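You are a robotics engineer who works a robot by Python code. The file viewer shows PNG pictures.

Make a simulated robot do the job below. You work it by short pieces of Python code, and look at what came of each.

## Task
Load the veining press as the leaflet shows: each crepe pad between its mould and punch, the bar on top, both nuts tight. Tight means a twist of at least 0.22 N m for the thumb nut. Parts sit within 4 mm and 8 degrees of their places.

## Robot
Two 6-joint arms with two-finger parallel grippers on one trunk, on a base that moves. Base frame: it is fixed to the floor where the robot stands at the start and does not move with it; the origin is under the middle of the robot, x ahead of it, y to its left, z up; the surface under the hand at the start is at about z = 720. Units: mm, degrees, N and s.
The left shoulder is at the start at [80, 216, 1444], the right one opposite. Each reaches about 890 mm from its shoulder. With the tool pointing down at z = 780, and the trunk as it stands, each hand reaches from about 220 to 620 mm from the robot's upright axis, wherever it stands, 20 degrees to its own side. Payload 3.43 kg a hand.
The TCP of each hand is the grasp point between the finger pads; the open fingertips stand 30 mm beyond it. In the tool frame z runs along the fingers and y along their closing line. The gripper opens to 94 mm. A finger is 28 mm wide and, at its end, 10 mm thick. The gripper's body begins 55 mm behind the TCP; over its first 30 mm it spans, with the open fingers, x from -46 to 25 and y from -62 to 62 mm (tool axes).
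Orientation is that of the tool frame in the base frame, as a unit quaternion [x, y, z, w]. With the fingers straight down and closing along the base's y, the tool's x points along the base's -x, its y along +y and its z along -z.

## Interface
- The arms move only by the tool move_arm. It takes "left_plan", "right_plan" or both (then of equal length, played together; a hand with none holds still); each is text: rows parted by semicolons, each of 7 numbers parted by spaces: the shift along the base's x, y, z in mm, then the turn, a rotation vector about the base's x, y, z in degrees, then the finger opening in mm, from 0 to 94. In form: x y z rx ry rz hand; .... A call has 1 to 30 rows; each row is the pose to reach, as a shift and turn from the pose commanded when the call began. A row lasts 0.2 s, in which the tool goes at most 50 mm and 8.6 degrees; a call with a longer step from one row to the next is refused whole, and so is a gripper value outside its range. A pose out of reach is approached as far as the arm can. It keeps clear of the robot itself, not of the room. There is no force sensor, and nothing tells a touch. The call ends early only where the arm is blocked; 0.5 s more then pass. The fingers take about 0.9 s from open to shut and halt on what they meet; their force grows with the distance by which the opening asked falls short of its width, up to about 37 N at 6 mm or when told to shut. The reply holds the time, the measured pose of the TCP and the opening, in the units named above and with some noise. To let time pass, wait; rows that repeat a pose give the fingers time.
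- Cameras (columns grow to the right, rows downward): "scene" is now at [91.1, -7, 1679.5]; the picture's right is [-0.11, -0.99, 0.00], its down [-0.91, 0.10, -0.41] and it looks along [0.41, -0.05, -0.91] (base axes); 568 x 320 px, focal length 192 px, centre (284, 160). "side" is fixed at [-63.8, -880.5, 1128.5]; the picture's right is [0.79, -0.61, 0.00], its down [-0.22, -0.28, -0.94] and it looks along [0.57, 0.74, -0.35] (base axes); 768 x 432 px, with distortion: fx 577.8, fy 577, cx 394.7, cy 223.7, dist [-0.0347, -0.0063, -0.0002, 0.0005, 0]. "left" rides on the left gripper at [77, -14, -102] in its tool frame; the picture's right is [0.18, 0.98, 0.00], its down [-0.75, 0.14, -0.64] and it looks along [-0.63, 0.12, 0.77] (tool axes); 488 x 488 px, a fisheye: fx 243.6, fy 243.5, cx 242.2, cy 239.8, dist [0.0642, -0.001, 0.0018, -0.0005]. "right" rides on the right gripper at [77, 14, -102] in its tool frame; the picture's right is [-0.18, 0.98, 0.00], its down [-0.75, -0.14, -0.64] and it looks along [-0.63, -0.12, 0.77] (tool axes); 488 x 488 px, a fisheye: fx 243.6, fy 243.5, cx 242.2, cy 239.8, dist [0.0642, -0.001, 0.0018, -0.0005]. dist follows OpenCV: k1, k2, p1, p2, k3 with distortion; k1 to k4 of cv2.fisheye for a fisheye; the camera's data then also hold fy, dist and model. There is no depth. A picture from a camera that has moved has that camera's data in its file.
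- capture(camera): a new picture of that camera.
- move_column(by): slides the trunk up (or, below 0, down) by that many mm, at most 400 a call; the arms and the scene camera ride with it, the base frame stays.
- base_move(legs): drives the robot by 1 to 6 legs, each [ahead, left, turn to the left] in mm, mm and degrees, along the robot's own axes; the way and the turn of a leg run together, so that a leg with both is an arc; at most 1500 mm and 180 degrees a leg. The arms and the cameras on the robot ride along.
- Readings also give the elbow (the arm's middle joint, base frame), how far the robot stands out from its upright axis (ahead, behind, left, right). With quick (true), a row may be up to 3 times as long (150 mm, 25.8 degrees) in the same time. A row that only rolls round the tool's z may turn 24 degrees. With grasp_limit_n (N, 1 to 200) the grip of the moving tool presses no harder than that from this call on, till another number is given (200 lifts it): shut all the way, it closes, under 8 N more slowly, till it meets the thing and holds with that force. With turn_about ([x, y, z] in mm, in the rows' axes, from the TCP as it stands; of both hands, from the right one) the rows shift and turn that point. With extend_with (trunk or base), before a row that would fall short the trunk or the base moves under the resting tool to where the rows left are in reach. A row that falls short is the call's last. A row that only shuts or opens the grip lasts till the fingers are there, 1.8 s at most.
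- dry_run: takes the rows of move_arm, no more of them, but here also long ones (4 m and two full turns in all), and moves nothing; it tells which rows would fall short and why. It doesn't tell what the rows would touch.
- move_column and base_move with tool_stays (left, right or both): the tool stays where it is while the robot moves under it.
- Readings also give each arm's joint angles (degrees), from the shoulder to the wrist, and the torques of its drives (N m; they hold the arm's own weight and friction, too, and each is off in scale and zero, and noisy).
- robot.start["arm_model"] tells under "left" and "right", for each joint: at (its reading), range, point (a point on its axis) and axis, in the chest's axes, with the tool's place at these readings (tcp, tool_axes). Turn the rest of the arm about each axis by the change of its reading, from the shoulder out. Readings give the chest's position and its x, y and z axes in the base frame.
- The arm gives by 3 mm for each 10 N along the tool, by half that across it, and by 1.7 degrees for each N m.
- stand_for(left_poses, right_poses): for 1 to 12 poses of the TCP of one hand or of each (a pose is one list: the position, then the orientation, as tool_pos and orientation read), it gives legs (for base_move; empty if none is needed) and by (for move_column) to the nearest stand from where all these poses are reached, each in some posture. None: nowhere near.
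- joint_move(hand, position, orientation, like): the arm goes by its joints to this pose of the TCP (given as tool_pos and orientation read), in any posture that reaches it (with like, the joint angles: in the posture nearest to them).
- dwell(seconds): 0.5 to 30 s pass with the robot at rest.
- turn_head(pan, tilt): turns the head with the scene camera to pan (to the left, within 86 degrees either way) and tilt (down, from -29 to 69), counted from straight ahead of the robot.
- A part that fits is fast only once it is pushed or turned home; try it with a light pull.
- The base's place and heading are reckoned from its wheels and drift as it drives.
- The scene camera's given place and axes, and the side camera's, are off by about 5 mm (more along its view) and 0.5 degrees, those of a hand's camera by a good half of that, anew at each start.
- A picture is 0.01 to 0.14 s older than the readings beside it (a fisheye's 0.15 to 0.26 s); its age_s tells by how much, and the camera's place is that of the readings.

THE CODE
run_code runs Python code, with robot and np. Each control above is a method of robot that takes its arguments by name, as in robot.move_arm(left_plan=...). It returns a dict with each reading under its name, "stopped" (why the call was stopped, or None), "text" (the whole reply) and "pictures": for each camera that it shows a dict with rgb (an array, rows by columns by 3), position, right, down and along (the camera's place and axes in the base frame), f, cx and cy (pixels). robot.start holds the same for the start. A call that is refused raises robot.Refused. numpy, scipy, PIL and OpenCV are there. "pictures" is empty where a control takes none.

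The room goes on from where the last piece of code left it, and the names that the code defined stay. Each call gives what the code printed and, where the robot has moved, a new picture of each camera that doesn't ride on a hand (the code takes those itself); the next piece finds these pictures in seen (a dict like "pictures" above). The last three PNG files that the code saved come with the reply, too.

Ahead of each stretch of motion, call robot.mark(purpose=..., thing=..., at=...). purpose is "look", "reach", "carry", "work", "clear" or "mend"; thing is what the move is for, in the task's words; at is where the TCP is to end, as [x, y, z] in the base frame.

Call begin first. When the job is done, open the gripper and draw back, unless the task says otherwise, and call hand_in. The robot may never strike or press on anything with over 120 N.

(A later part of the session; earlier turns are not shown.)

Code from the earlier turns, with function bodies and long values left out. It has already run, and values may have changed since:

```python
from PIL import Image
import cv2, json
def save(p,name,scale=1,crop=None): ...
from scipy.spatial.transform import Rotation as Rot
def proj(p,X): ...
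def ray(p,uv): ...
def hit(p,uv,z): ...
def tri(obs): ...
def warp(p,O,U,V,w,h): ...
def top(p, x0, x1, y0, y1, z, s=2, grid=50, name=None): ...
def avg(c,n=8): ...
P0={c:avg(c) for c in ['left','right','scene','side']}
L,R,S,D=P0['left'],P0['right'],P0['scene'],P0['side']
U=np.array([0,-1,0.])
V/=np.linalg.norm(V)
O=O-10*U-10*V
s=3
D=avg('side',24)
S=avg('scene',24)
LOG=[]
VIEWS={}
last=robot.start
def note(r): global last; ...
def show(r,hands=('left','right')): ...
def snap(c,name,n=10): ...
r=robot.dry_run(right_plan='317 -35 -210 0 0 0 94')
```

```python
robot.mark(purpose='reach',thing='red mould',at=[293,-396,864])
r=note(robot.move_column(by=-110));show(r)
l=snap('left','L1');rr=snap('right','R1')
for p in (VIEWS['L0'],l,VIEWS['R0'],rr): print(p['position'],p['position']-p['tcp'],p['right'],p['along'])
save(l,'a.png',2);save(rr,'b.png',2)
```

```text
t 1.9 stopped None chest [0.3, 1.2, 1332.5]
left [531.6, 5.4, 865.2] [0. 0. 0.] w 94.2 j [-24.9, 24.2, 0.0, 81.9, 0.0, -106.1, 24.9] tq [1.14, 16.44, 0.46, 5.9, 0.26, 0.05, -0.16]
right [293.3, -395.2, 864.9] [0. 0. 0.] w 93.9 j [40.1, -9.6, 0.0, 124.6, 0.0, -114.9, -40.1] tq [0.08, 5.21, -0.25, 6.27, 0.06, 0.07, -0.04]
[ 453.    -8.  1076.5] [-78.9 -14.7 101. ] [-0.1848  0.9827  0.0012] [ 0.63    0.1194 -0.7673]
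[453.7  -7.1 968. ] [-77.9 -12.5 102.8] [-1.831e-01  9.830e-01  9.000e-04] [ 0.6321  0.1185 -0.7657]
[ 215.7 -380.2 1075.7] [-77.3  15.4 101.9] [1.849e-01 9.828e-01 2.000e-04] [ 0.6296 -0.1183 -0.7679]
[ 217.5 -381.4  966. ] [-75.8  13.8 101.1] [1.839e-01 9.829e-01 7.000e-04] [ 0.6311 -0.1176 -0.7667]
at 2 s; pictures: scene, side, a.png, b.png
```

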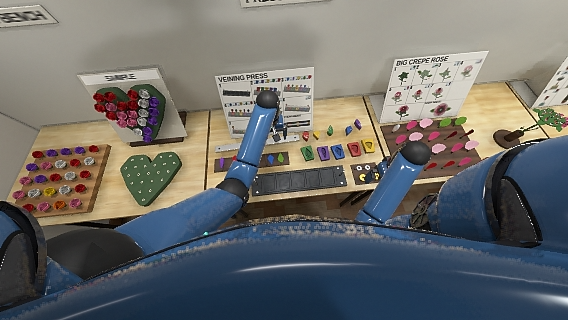

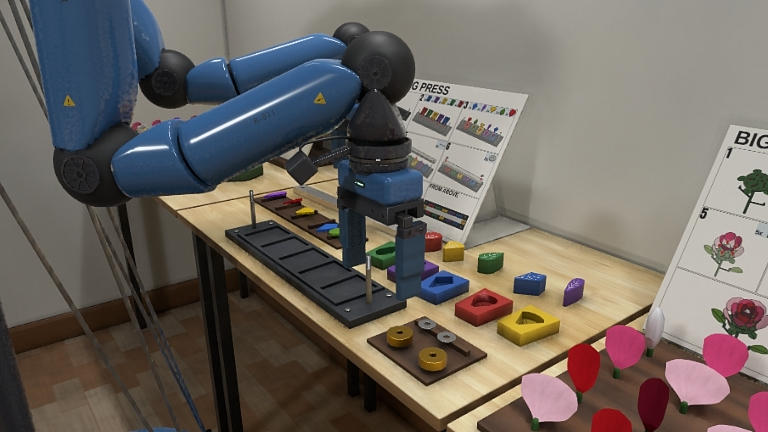

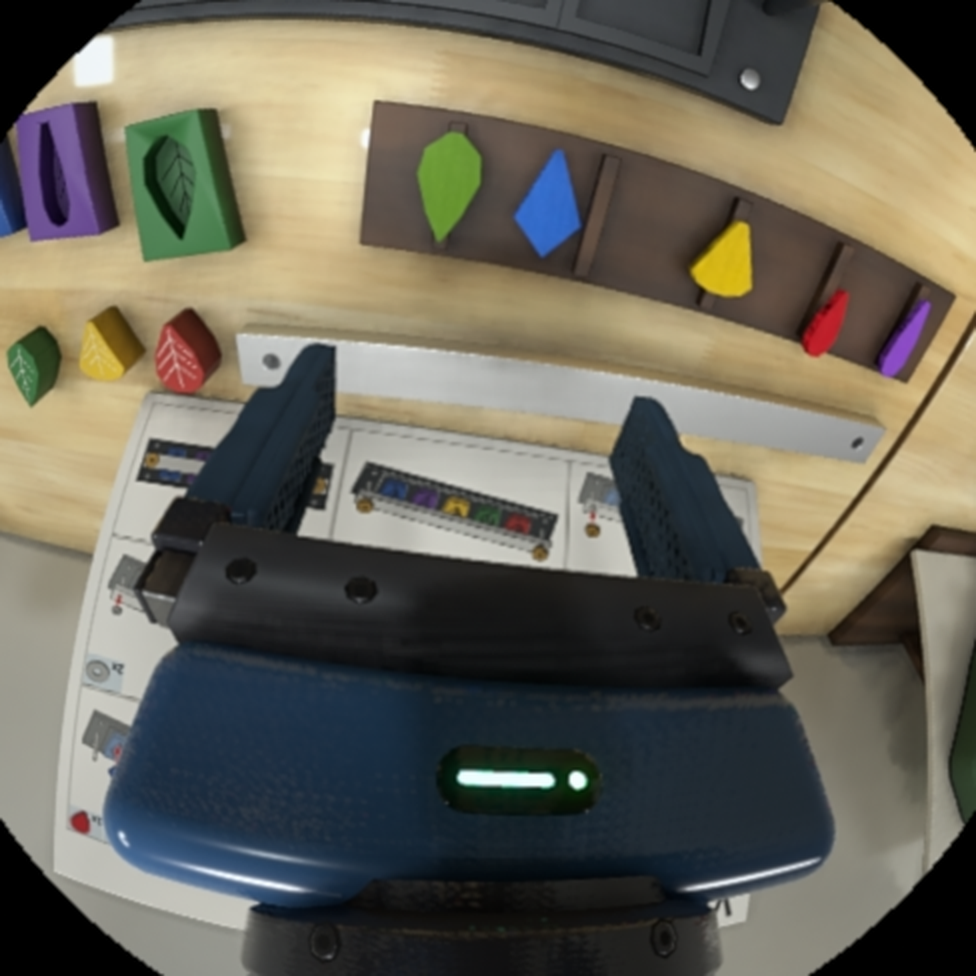

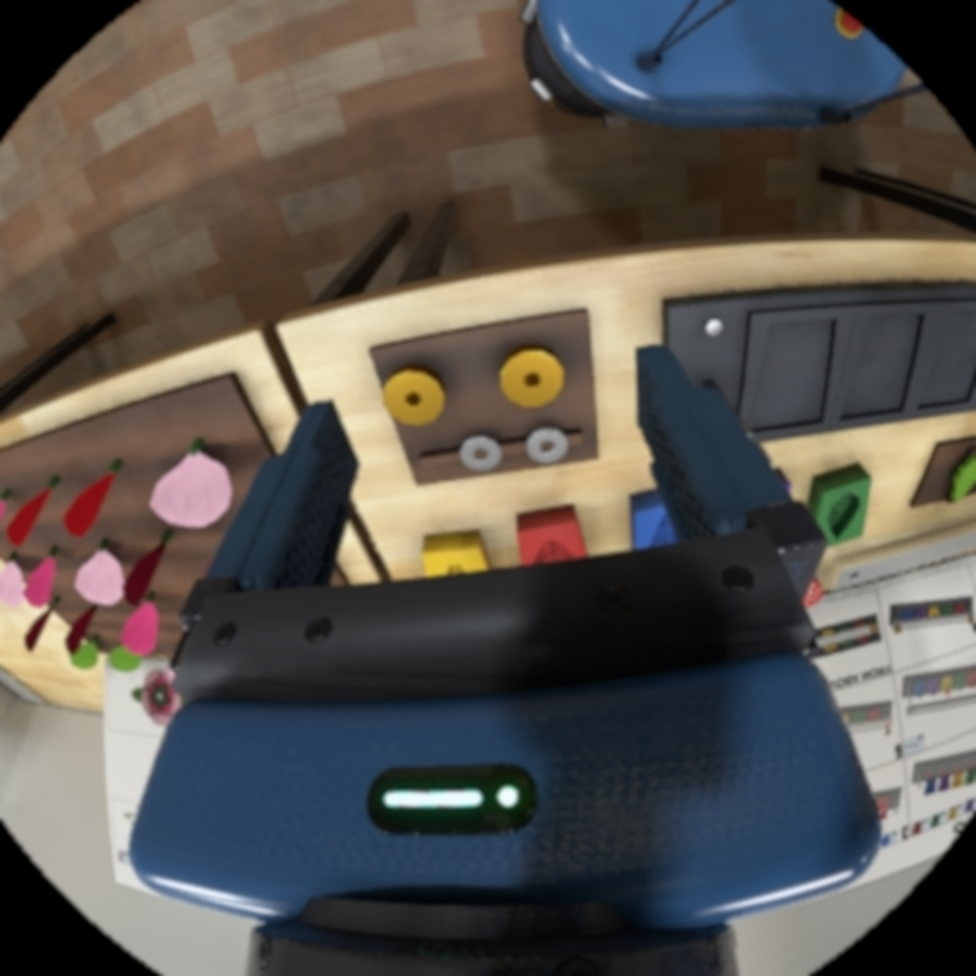

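```python
Q0=Rot.from_quat([0,1,0,0])
CMD={'left':dict(p=np.array([531.8,6.2,865.2]),R=Rot.identity(),w=94.),'right':dict(p=np.array([293.4,-395.5,864.8]),R=Rot.identity(),w=94.)}
def Rz(a): return Rot.from_euler('z',a,degrees=True)
def asR(a): return a if isinstance(a,Rot) else Rz(a)
def seg(p0,R0,w0,p1,R1,w1,n=None,v=40,va=8,ease=True):
    p0=np.array(p0,float);p1=np.array(p1,float);rv=(R1*R0.inv()).as_rotvec(degrees=True)
    if n is None:
        n=max(1,int(np.ceil(max(np.linalg.norm(p1-p0)/v*(1.25 if ease else 1),np.linalg.norm(rv)/va))))
    out=[]
    for i in range(1,n+1):
        t=i/n;s=0.5*t+0.5*(3*t*t-2*t**3) if ease else t
        out.append((p0+(p1-p0)*s,Rot.from_rotvec(rv*t,degrees=True)*R0,w0+(w1-w0)*t))
    return out
def path(h,*wps):
    c=CMD[h];p,Rr,w=c['p'],c['R'],c['w'];out=[]
    for wp in wps:
        p1=np.array(wp.get('p',p),float);R1=asR(wp.get('R',Rr));w1=wp.get('w',w)
        out+=seg(p,Rr,w,p1,R1,w1,n=wp.get('n'),v=wp.get('v',40),va=wp.get('va',8),ease=wp.get('ease',True))
        p,Rr,w=p1,R1,w1
    return out
def rows(h,pl):
    c=CMD[h]
    return '; '.join(' '.join('%.3f'%x for x in [*(p-c['p']),*(Rr*c['R'].inv()).as_rotvec(degrees=True),w]) for p,Rr,w in pl)
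def play(left=None,right=None,dry=False,quiet=False,**kw):
    a={}
    if left and right:
        n=max(len(left),len(right));left=left+[left[-1]]*(n-len(left));right=right+[right[-1]]*(n-len(right))
    if left:a['left_plan']=rows('left',left)
    if right:a['right_plan']=rows('right',right)
    if dry:
        t=robot.dry_run(**a)['text'];print(t);return t
    r=note(robot.move_arm(**a,**kw))
    for h,pl in (('left',left),('right',right)):
        if pl: CMD[h]=dict(p=pl[-1][0].copy(),R=pl[-1][1],w=pl[-1][2])
    LOG[-1]['cmd']={h:dict(CMD[h]) for h in CMD}
    if not quiet:
        hs=[h for h,pl in (('left',left),('right',right)) if pl]
        show(r,hs)
        for h in hs: print(' cmd',np.round(CMD[h]['p'],1),np.round(CMD[h]['R'].as_rotvec(degrees=True),2),'err',np.round(r[h+'_tool_pos']-CMD[h]['p'],1))
    extra=[x for x in r['text'].split('\n') if x.split(':')[0] not in robot.start]
    if extra: print('TEXT',extra)
    return r
_snap=snap
def snap(c,name,n=10):
    p=_snap(c,name,n)
    if c in CMD: p['cp']=CMD[c]['p'].copy();p['cR']=CMD[c]['R']
    return p
for n,h,dz in (('L0','left',110),('L1','left',0),('R0','right',110),('R1','right',0)):
    VIEWS[n]['cp']=CMD[h]['p']+[0,0,dz];VIEWS[n]['cR']=Rot.identity()
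robot.mark(purpose='reach',thing='red mould',at=[400,-388,850])
lp=path('left',dict(p=[510,125,860],n=6));rp=path('right',dict(p=[400,-388,850],R=45,n=6))
play(lp,rp,dry=True)
r=play(lp,rp)
l=snap('left','L2');rr=snap('right','R2')
save(l,'a.png',2);save(rr,'b.png',2)
```

```text
every row is in reach
t 3.4 stopped None chest [0.3, 1.4, 1332.5]
left [510.1, 125.8, 859.7] [-0.11  0.    0.  ] w 94.2 j [-11.9, 14.6, 0.0, 95.2, 0.1, -109.8, 11.9] tq [0.67, 14.04, 0.41, 5.79, 0.2, -0.04, -0.1]
right [398.9, -389.2, 850.5] [-0.12  0.47 45.03] w 93.9 j [28.5, 2.9, 0.0, 108.7, -0.3, -111.8, -73.7] tq [0.64, 9.25, -0.27, 6.89, 0.17, 0.09, -0.01]
 cmd [510. 125. 860.] [0. 0. 0.] err [ 0.1  0.8 -0.3]
 cmd [ 400. -388.  850.] [ 0.  0. 45.] err [-1.1 -1.2  0.5]
TEXT ["left joints allow a turn about the tool's z of: [180.0, -160.0]", "right joints allow a turn about the tool's z of: [240.0, -90.0]"]
at 3 s; pictures: scene, side, a.png, b.png
```

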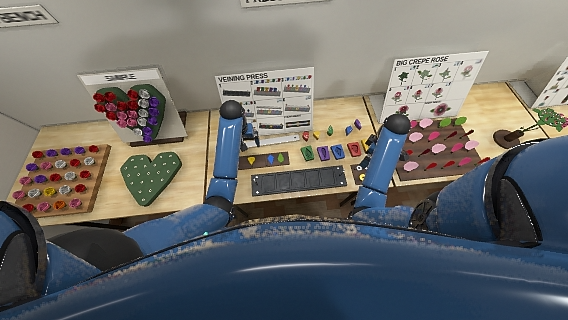

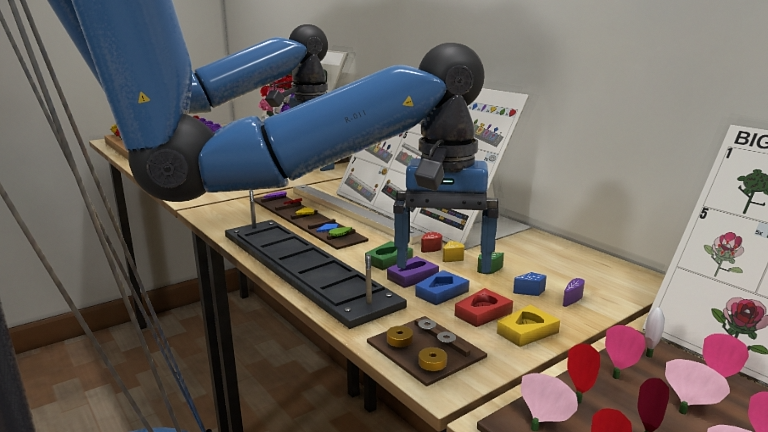

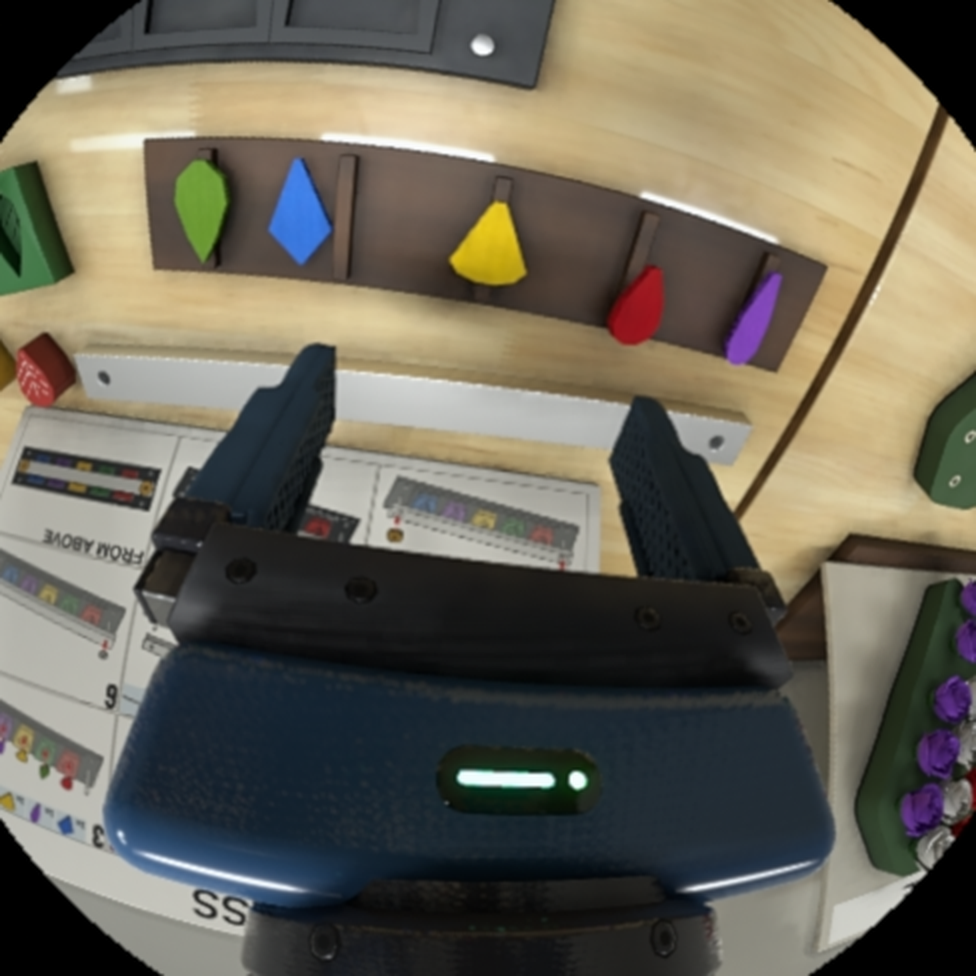

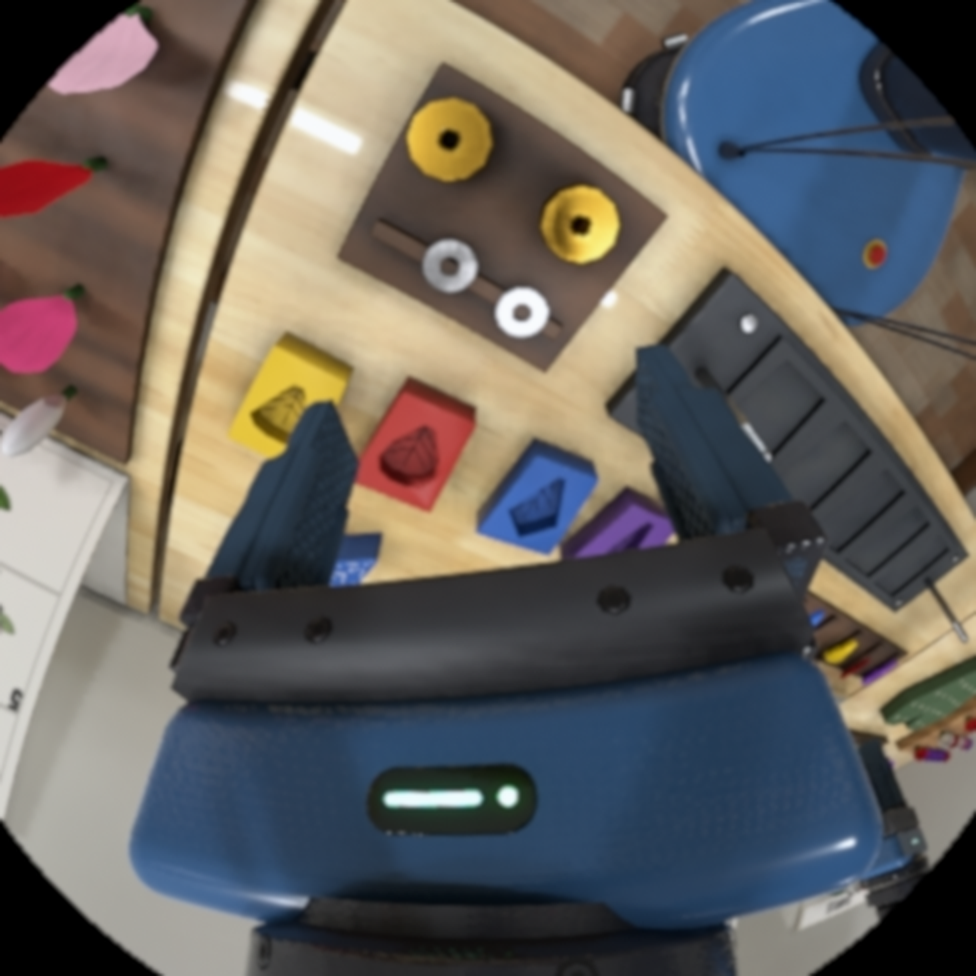

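```python
robot.mark(purpose='reach',thing='red mould',at=[485,-378,810])
lp=path('left',dict(p=[495,215,845],n=6));rp=path('right',dict(p=[485,-378,810],R=90,n=6))
r=play(lp,rp)
l=snap('left','L3');rr=snap('right','R3')
save(l,'a.png',2);save(rr,'b.png',2)
D2=avg('side',16)
Image.fromarray(warp(avg('scene',16),O,U/s,V/s,430*s,320*s)).save('c.png')
```

```text
t 5.1 stopped None chest [0.3, 1.2, 1332.5]
left [495.3, 215.9, 841.7] [0. 0. 0.] w 94.2 j [-0.1, 10.4, 0.0, 97.9, 0.0, -108.3, 0.1] tq [0.8, 12.53, 0.59, 5.94, 0.2, -0.03, -0.1]
right [484.5, -378.7, 811.7] [-0.13  0.38 90.16] w 93.9 j [21.9, 13.0, 0.0, 88.7, -0.3, -101.7, -112.2] tq [0.5, 12.62, -0.3, 6.93, 0.16, 0.08, -0.06]
 cmd [495. 215. 845.] [0. 0. 0.] err [ 0.3  0.9 -3.3]
 cmd [ 485. -378.  810.] [ 0.  0. 90.] err [-0.5 -0.7  1.7]
TEXT ["left joints allow a turn about the tool's z of: [170.0, -170.0]", "right joints allow a turn about the tool's z of: [280.0, -60.0]"]
at 5 s; pictures: scene, side, a.png, b.png, c.png
```

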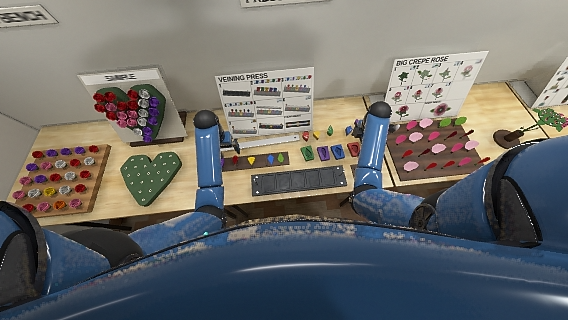

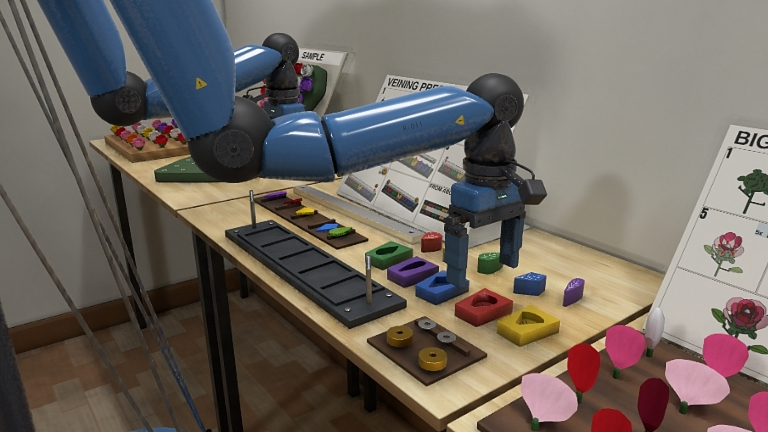

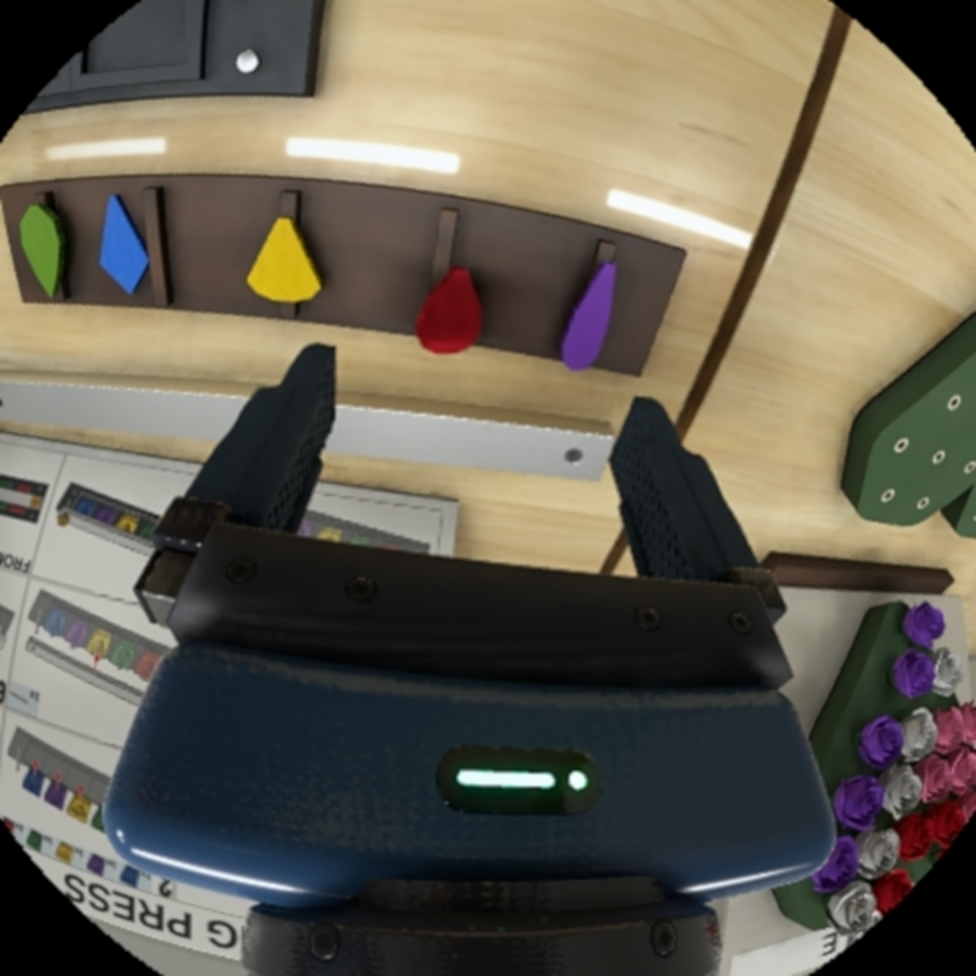

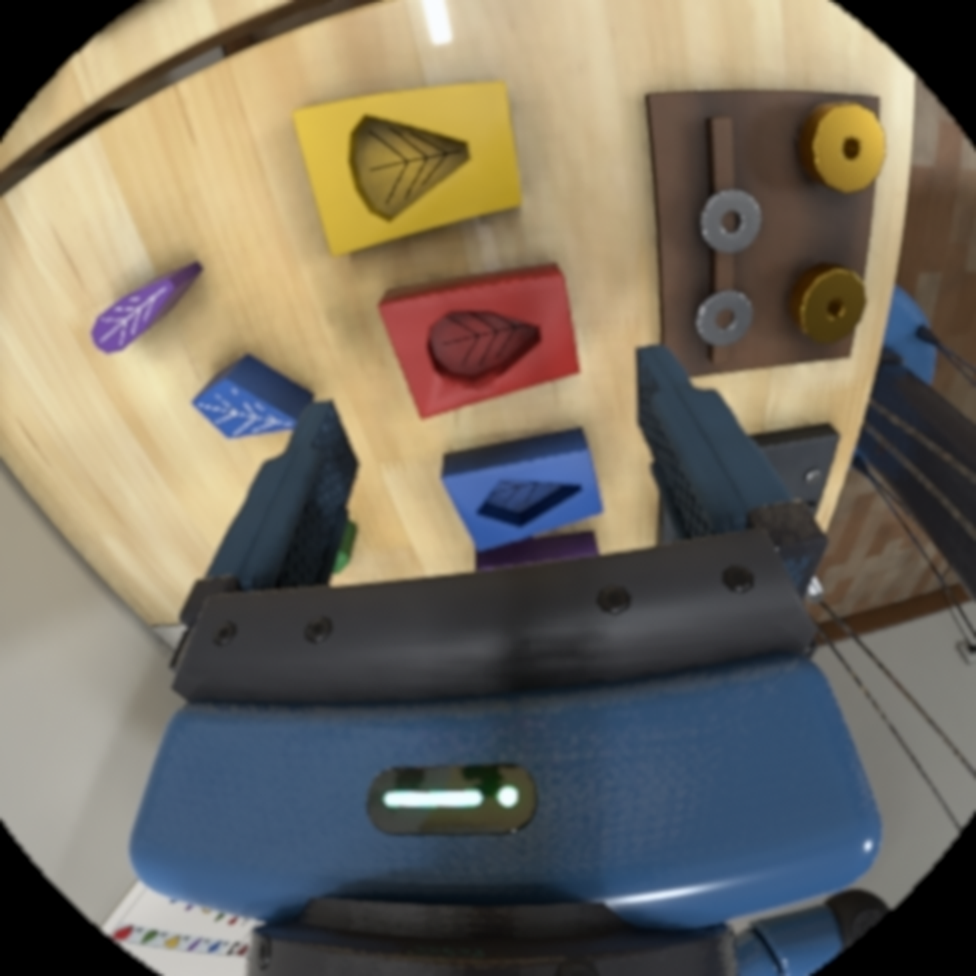

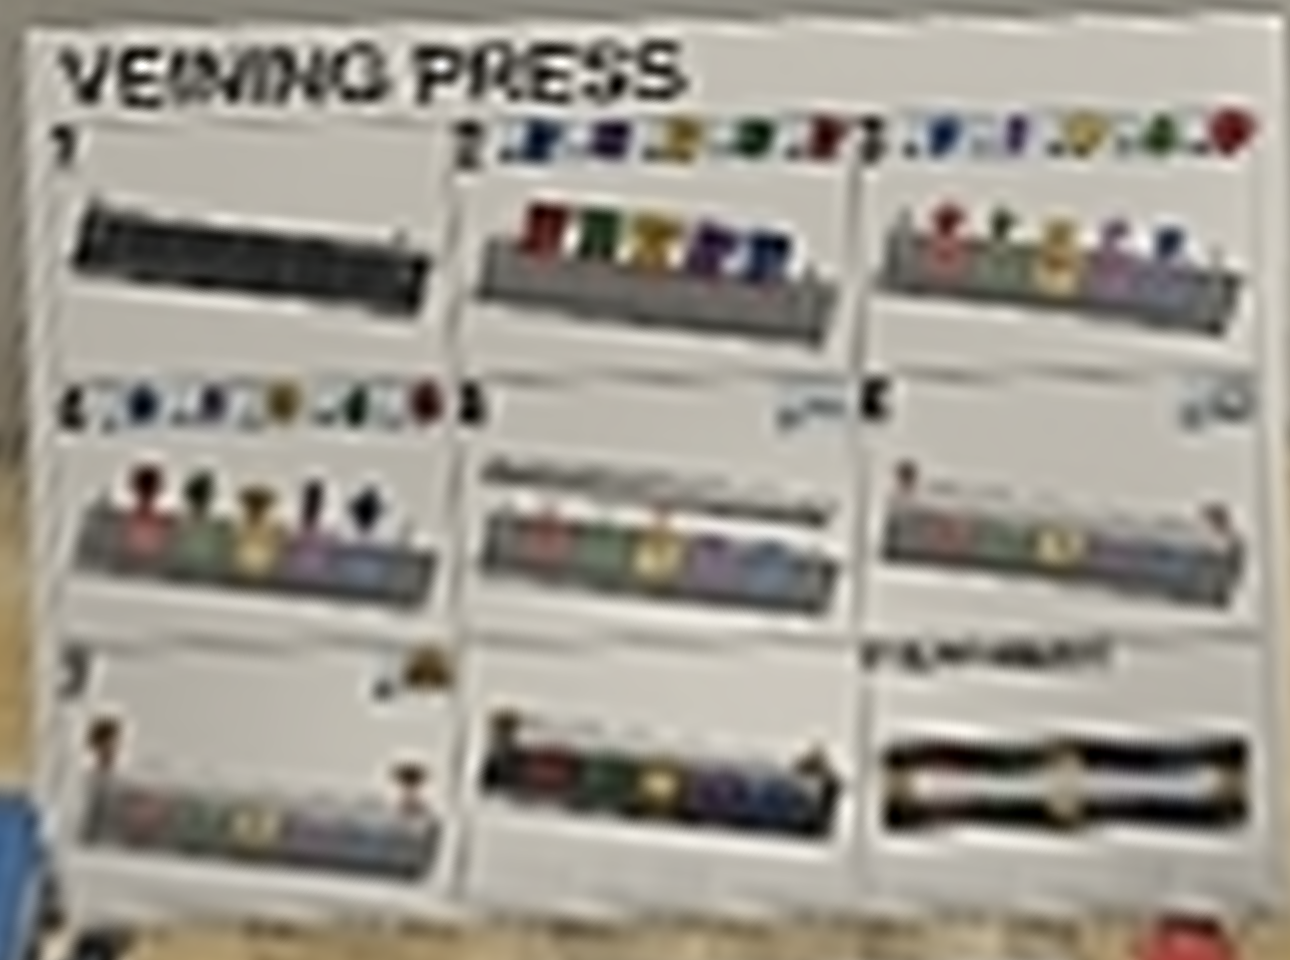

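```python
from scipy.optimize import least_squares
VIEWS['D']=P0['side'];VIEWS['D']['cam']='side'
def camR(p):
    M=np.stack([p['right'],p['down'],p['along']],1);return Rot.from_matrix(M)
NOM={}
for h,sg in (('left',1),('right',-1)):
    a=np.radians(10.62)*sg;t=np.radians(39.9)
    right=np.array([np.sin(a),np.cos(a),0]);fw=np.array([-np.cos(a),np.sin(a),0]);z=np.array([0,0,1.])
    along=np.sin(t)*fw+np.cos(t)*z;down=np.cos(t)*fw-np.sin(t)*z
    NOM[h]=(np.array([77,-14.4*sg,-102.]),Rot.from_matrix(np.stack([right,down,along],1)))
AM=robot.start['arm_model']
def fk(h,j):
    m=AM[h];Rr=Rot.identity();t=np.zeros(3)
    for i in range(7):
        ax=np.array(m['axis'][i]);
        if not ax.any(): continue
        Ri=Rot.from_rotvec(ax/np.linalg.norm(ax)*(j[i]-m['at'][i]),degrees=True);pt=np.array(m['point'][i])
        t=Rr.apply(pt-Ri.apply(pt))+t;Rr=Rr*Ri
    return Rr.apply(m['tcp'])+t,Rr*Rot.from_matrix(np.array(m['tool_axes']).T)
def ests(p):
    h=p['cam'];Rt=camR(p)*NOM[h][1].inv();f,Rf=fk(h,p['joints'])
    return dict(cam=(p['position']-Rt.apply(NOM[h][0]),Rt),rd=(p['tcp'],Rot.from_quat(p['quat'])),fk=(f+p['chest'],Rf),cmd=(p['cp'],p['cR']*Q0))
for n,p in VIEWS.items():
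    if n=='D':continue
    e=ests(p);print(n,p['quat'],*[f"{k} {np.round(v[0]-p['cp'],1)} {np.round((v[1]*e['cmd'][1].inv()).as_rotvec(degrees=True),2)}" for k,v in e.items() if k!='cmd'],sep=' | ')
def toolcam(p,mount=None):
    h=p['cam'];t,Rm=mount or NOM[h];M=Rm.as_matrix()
    q=dict(p);q.update(position=t,right=M[:,0],down=M[:,1],along=M[:,2]);return q
def overlay(p,polys,name,crop=None,scale=4,pts=(),gain=1):
    im=np.clip(np.asarray(p['rgb'],float)*gain,0,255).astype(np.uint8)
    x0,y0,x1,y1=crop or (0,0,im.shape[1],im.shape[0])
    im=cv2.resize(im[y0:y1,x0:x1],None,fx=scale,fy=scale,interpolation=cv2.INTER_CUBIC)
    for X in polys:
        X=np.asarray(X,float)
        Xs=np.concatenate([np.linspace(X[i],X[i+1],8) for i in range(len(X)-1)])
        uv=(proj(p,Xs)-[x0,y0]+0.5)*scale-0.5
        cv2.polylines(im,[np.round(uv*16).astype(np.int32)],False,(0,255,255),1,cv2.LINE_AA,4)
    for uv in pts:
        uv=(np.asarray(uv)-[x0,y0]+0.5)*scale-0.5
        cv2.circle(im,tuple(np.round(uv*16).astype(int)),20,(255,0,255),-1,cv2.LINE_AA,4)
    if name: Image.fromarray(im).save(name)
    return im
def fingers(w):
    out=[]
    for sg in (1,-1):
        y=sg*w/2;y2=sg*(w/2+10)
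        out+=[[(-14,y,-10),(-14,y,30),(14,y,30),(14,y,-10)],[(14,y,30),(14,y2,30),(14,y2,0)]]
    return out
overlay(toolcam(VIEWS['L2']),fingers(94),'a.png',(80,150,400,310),4,gain=2);overlay(toolcam(VIEWS['R1']),fingers(94),'b.png',(80,150,400,310),4,gain=2)
```

```text
L0 | [0. 1. 0. 0.] | cam [-1.9  0.4 -0.7] [0.07 0.03 0.03] | rd [0.1 0.5 0.3] [0. 0. 0.] | fk [ 1.1 -0.4  0.7] [-0.05 -0.11 -0.  ]
R0 | [0. 1. 0. 0.] | cam [-0.8  0.9 -1.2] [ 0.02  0.06 -0.03] | rd [-0.4 -0.1 -1. ] [0. 0. 0.] | fk [0.6 0.4 0.1] [0.06 0.07 0.  ]
L1 | [0. 1. 0. 0.] | cam [-0.9  1.1  1. ] [ 0.07 -0.12 -0.07] | rd [-0.2 -0.8  0. ] [0. 0. 0.] | fk [-0.3  1.1 -0.3] [-0.01 -0.02 -0.  ]
R1 | [0. 1. 0. 0.] | cam [ 1.2 -0.2 -0.7] [ 0.03 -0.04  0.02] | rd [-0.1  0.3  0.1] [0. 0. 0.] | fk [0.8 0.8 0.1] [-0.07 -0.09  0.  ]
L2 | [ 0.     1.    -0.001  0.   ] | cam [-2.5  1.4  1. ] [ 0.01 -0.06 -0.03] | rd [ 0.1  0.8 -0.3] [-0.11  0.    0.  ] | fk [-0.9  1.4 -0.9] [-0.1   0.   -0.04]
R2 | [-0.383  0.924 -0.001 -0.004] | cam [-0.6 -2.  -0.5] [-0.16  0.35  0.1 ] | rd [-1.1 -1.2  0.5] [-0.28  0.38  0.03] | fk [-0.9 -0.5  0.2] [-0.15  0.3   0.09]
L3 | [0. 1. 0. 0.] | cam [-2.3  1.2 -1.6] [ 0.04  0.02 -0.07] | rd [ 0.3  0.9 -3.3] [0. 0. 0.] | fk [ 0.1  1.2 -2.5] [-0.   -0.02 -0.  ]
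R3 | [ 0.708 -0.706  0.001  0.003] | cam [-0.9 -1.6  0.5] [-0.2   0.04  0.36] | rd [-0.5 -0.7  1.7] [-0.32  0.16  0.16] | fk [-0.7 -0.   1.1] [-0.28  0.1   0.24]
at 5 s; pictures: a.png, b.png
```

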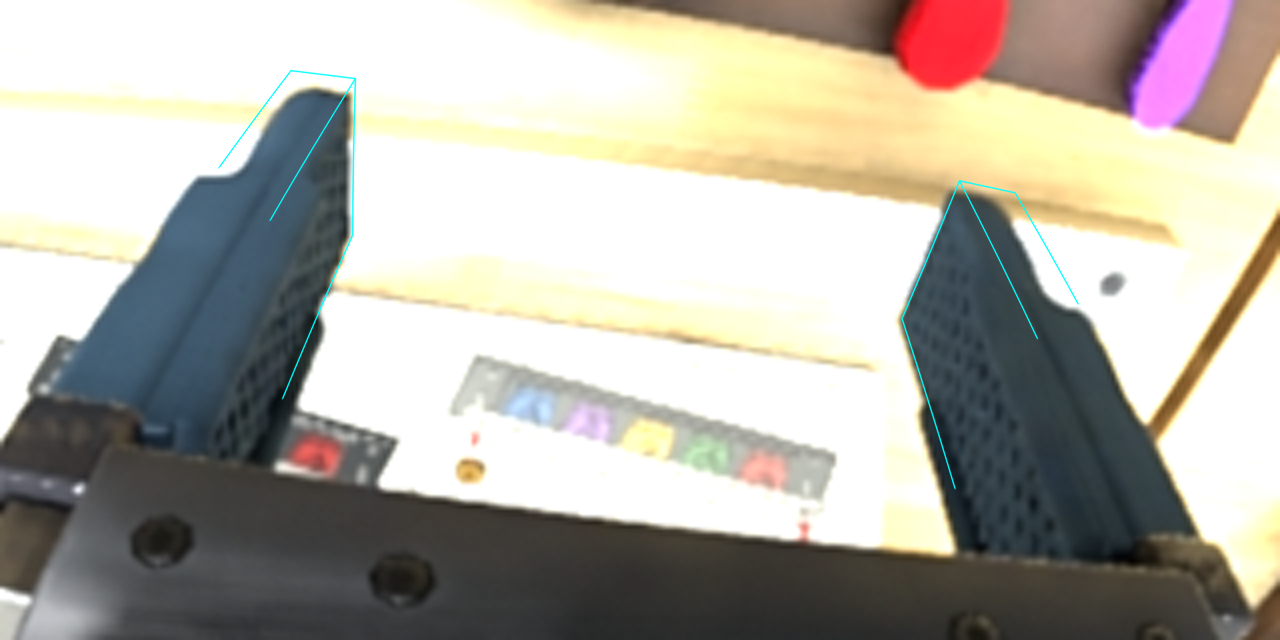

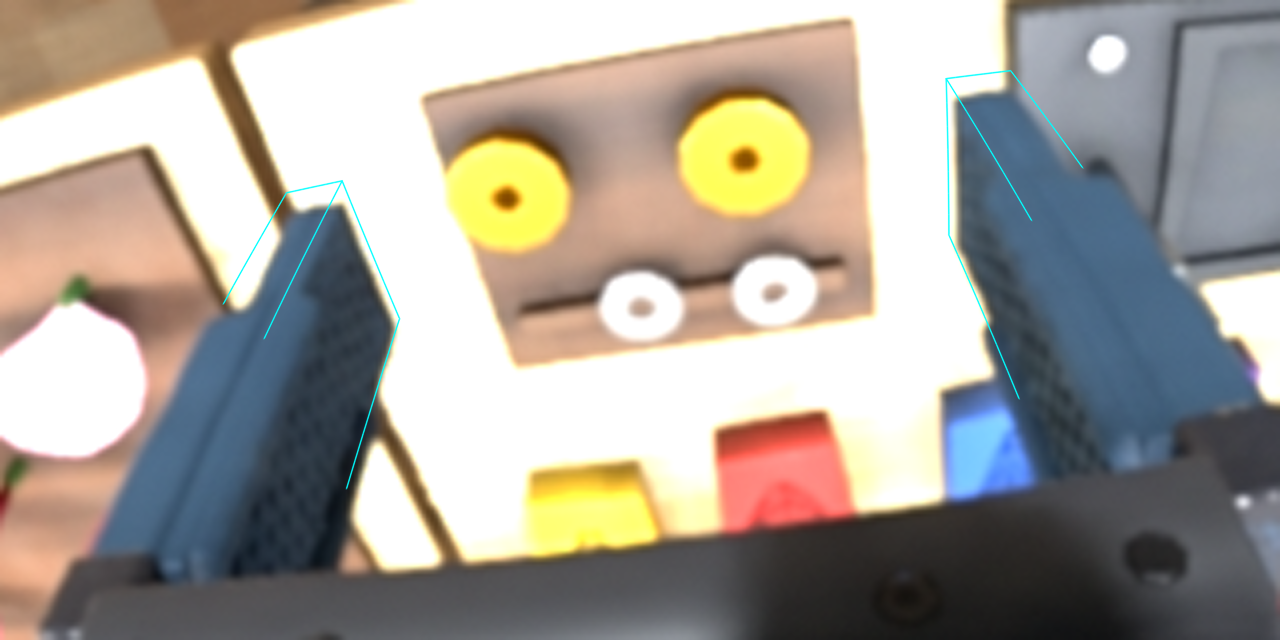

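```python
def two(u,v): return np.array([u/2-0.25,v/2-0.25])
def sd(u,v): return np.array([200+(u+0.5)/3-0.5,160+(v+0.5)/3-0.5])
OBS={'R0':dict(A=(401,288),B=(560,259),C=(572,377),Dd=(432,398),n1=(519,308),n2=(432,323),w1=(531,362),w2=(481,369),s_nr=(653,268)),
'R1':dict(A=(371,348),B=(588,309),C=(597,458),Dd=(417,484),n1=(532,379),n2=(413,398),w1=(547,445),w2=(480,453),s_nr=(714,326)),
'R2':dict(A=(443,63),B=(667,215),C=(546,371),Dd=(339,257),n1=(581,225),n2=(450,139),w1=(522,312),w2=(450,266),s_nr=(749,323)),
'R3':dict(A=(879,96),B=(851,357),Dd=(647,94),n1=(835,307),n2=(851,148),w1=(724,318),w2=(731,220),s_nr=(813,476)),
'L0':dict(pnr=(409,109),pfr=(396,208),pnl=(859,246),pfl=(825,317),h_r=(325,294),h_l=(785,366),s_fl=(669,88),s_fr=(105,37)),
'L1':dict(pnr=(374,101),pfr=(361,244),pnl=(953,298),pfl=(906,381),h_r=(271,361),h_l=(857,441),s_fl=(750,79)),
'L2':dict(pnr=(145,141),pfr=(154,268),pnl=(826,267),pfl=(778,371),h_r=(104,377),h_l=(716,442),s_fl=(482,45)),
'L3':dict(pfr=(22,301),pnl=(686,251),pfl=(641,375),h_l=(573,455),s_fl=(247,61))}
OBS={v:{k:two(*uv) for k,uv in o.items()} for v,o in OBS.items()}
OBS['D']={k:sd(*uv) for k,uv in dict(A=(680,670),B=(502,541),C=(676,470),Dd=(860,583),n1=(599,517),n2=(698,585),w1=(681,492),w2=(739,531),s_nr=(443,449),s_fr=(566,405),s_fl=(213,190),pnr=(415,262),pfr=(503,237),h_r=(634,215),h_l=(308,82)).items()}
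def prior(p):
    e=ests(p)
    pos=0.3*e['rd'][0]+0.25*e['fk'][0]+0.45*e['cmd'][0]
    R0=e['cam'][1];rv=0.25*(e['fk'][1]*R0.inv()).as_rotvec()+0.35*(e['rd'][1]*R0.inv()).as_rotvec()
    return pos,Rot.from_rotvec(rv)*R0
def mkcam(p,pos,Rr):
    M=Rr.as_matrix();q=dict(p);q.update(position=pos,right=M[:,0],down=M[:,1],along=M[:,2]);return q
def mount(h,m): return NOM[h][0]+m[:3],Rot.from_rotvec(m[3:],degrees=True)*NOM[h][1]
def viewcam(p,d,m):
    if p['cam']=='side' or p['cam']=='scene': return mkcam(p,p['position']+d[:3],Rot.from_rotvec(d[3:],degrees=True)*camR(p))
    if 'prior' not in p: p['prior']=prior(p)
    pos,Rt=p['prior'];pos=pos+d[:3];Rt=Rot.from_rotvec(d[3:],degrees=True)*Rt
    t,Rm=mount(p['cam'],m);q=mkcam(p,pos+Rt.apply(t),Rt*Rm);q['T']=(pos,Rt);return q
names=sorted({k for o in OBS.values() for k in o});vs=list(OBS)
X0=np.array([tri([(VIEWS[v],OBS[v][k]) for v in vs if k in OBS[v]])[0] for k in names])
def unpack(x): return dict(left=x[:6],right=x[6:12]),{v:x[12+6*i:18+6*i] for i,v in enumerate(vs)},dict(zip(names,x[12+6*len(vs):].reshape(-1,3)))
def res(x):
    M,Dv,X=unpack(x);r=[M['left']/([2.5]*3+[.35]*3),M['right']/([2.5]*3+[.35]*3)]
    for v in vs:
        p=VIEWS[v];c=viewcam(p,Dv[v],M.get(p['cam']))
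        r.append(Dv[v]/([5]*3+[.5]*3 if v=='D' else [.5]*3+[.06]*3))
        r.append((proj(c,np.array([X[k] for k in OBS[v]]))-np.array(list(OBS[v].values()))).ravel()/0.5)
    return np.concatenate(r)
sol=least_squares(res,np.concatenate([np.zeros(12+6*len(vs)),X0.ravel()]),loss='soft_l1')
M,Dv,X=unpack(sol.x);np.set_printoptions(precision=2,suppress=True,linewidth=200)
print(M);print(Dv);print(X);print(np.sqrt(np.mean(sol.fun**2)));print(np.sqrt(np.diag(np.linalg.inv(sol.jac.T@sol.jac)))[:12])
a=overlay(toolcam(VIEWS['L2'],mount('left',M['left'])),fingers(94),'a.png',(80,150,400,310),4,gain=2);a=overlay(toolcam(VIEWS['R1'],mount('right',M['right'])),fingers(94),'b.png',(80,150,400,310),4,gain=2)
```

```text
{'left': array([ 1.23,  1.82, -1.78, -0.17, -0.01,  0.14]), 'right': array([ 2.33,  1.13,  1.71,  0.17, -0.08,  0.48])}
{'R0': array([ 0.16,  0.33,  0.13,  0.01, -0.01,  0.05]), 'R1': array([ 0.23, -0.09, -0.24, -0.02, -0.  ,  0.04]), 'R2': array([-3.43, -1.31,  0.04, -0.01,  0.02, -1.29]), 'R3': array([ 0.16,  0.3 , -0.  ,  0.01, -0.01, -0.02]), 'L0': array([-0.1 ,  0.24,  0.33,  0.04,  0.  , -0.01]), 'L1': array([-0.22,  0.32, -0.29,  0.03,  0.  ,  0.01]), 'L2': array([ 0.91, -1.53,  0.02, -0.08, -0.02, -0.01]), 'L3': array([-0.19,  0.05,  0.02, -0.01,  0.01,  0.01]), 'D': array([ 3.91, -4.54, -0.7 ,  0.11,  0.07,  0.04])}
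{'A': array([ 311.69, -463.87,  720.47]), 'B': array([ 310.55, -345.46,  721.64]), 'C': array([ 409.76, -345.96,  722.12]), 'Dd': array([ 411.06, -463.29,  719.87]), 'h_l': array([566.38, 281.18, 732.52]), 'h_r': array([ 583.86, -101.53,  732.34]), 'n1': array([ 337.98, -379.69,  738.54]), 'n2': array([ 337.86, -443.85,  737.83]), 'pfl': array([515.93, 306.62, 720.66]), 'pfr': array([515.97, -56.44, 721.22]), 'pnl': array([447.76, 306.36, 720.08]), 'pnr': array([447.34, -56.65, 721.05]), 's_fl': array([396.93, 104.3 , 732.79]), 's_fr': array([ 397.19, -278.8 ,  732.31]), 's_nr': array([ 323.71, -279.85,  733.14]), 'w1': array([ 386.7 , -376.32,  731.88]), 'w2': array([ 385.34, -416.13,  731.84])}
1.709757116609721
[2.2  2.78 2.69 0.19 0.24 0.18 1.7  1.51 2.38 0.23 0.24 0.34]
at 5 s; pictures: a.png, b.png
```

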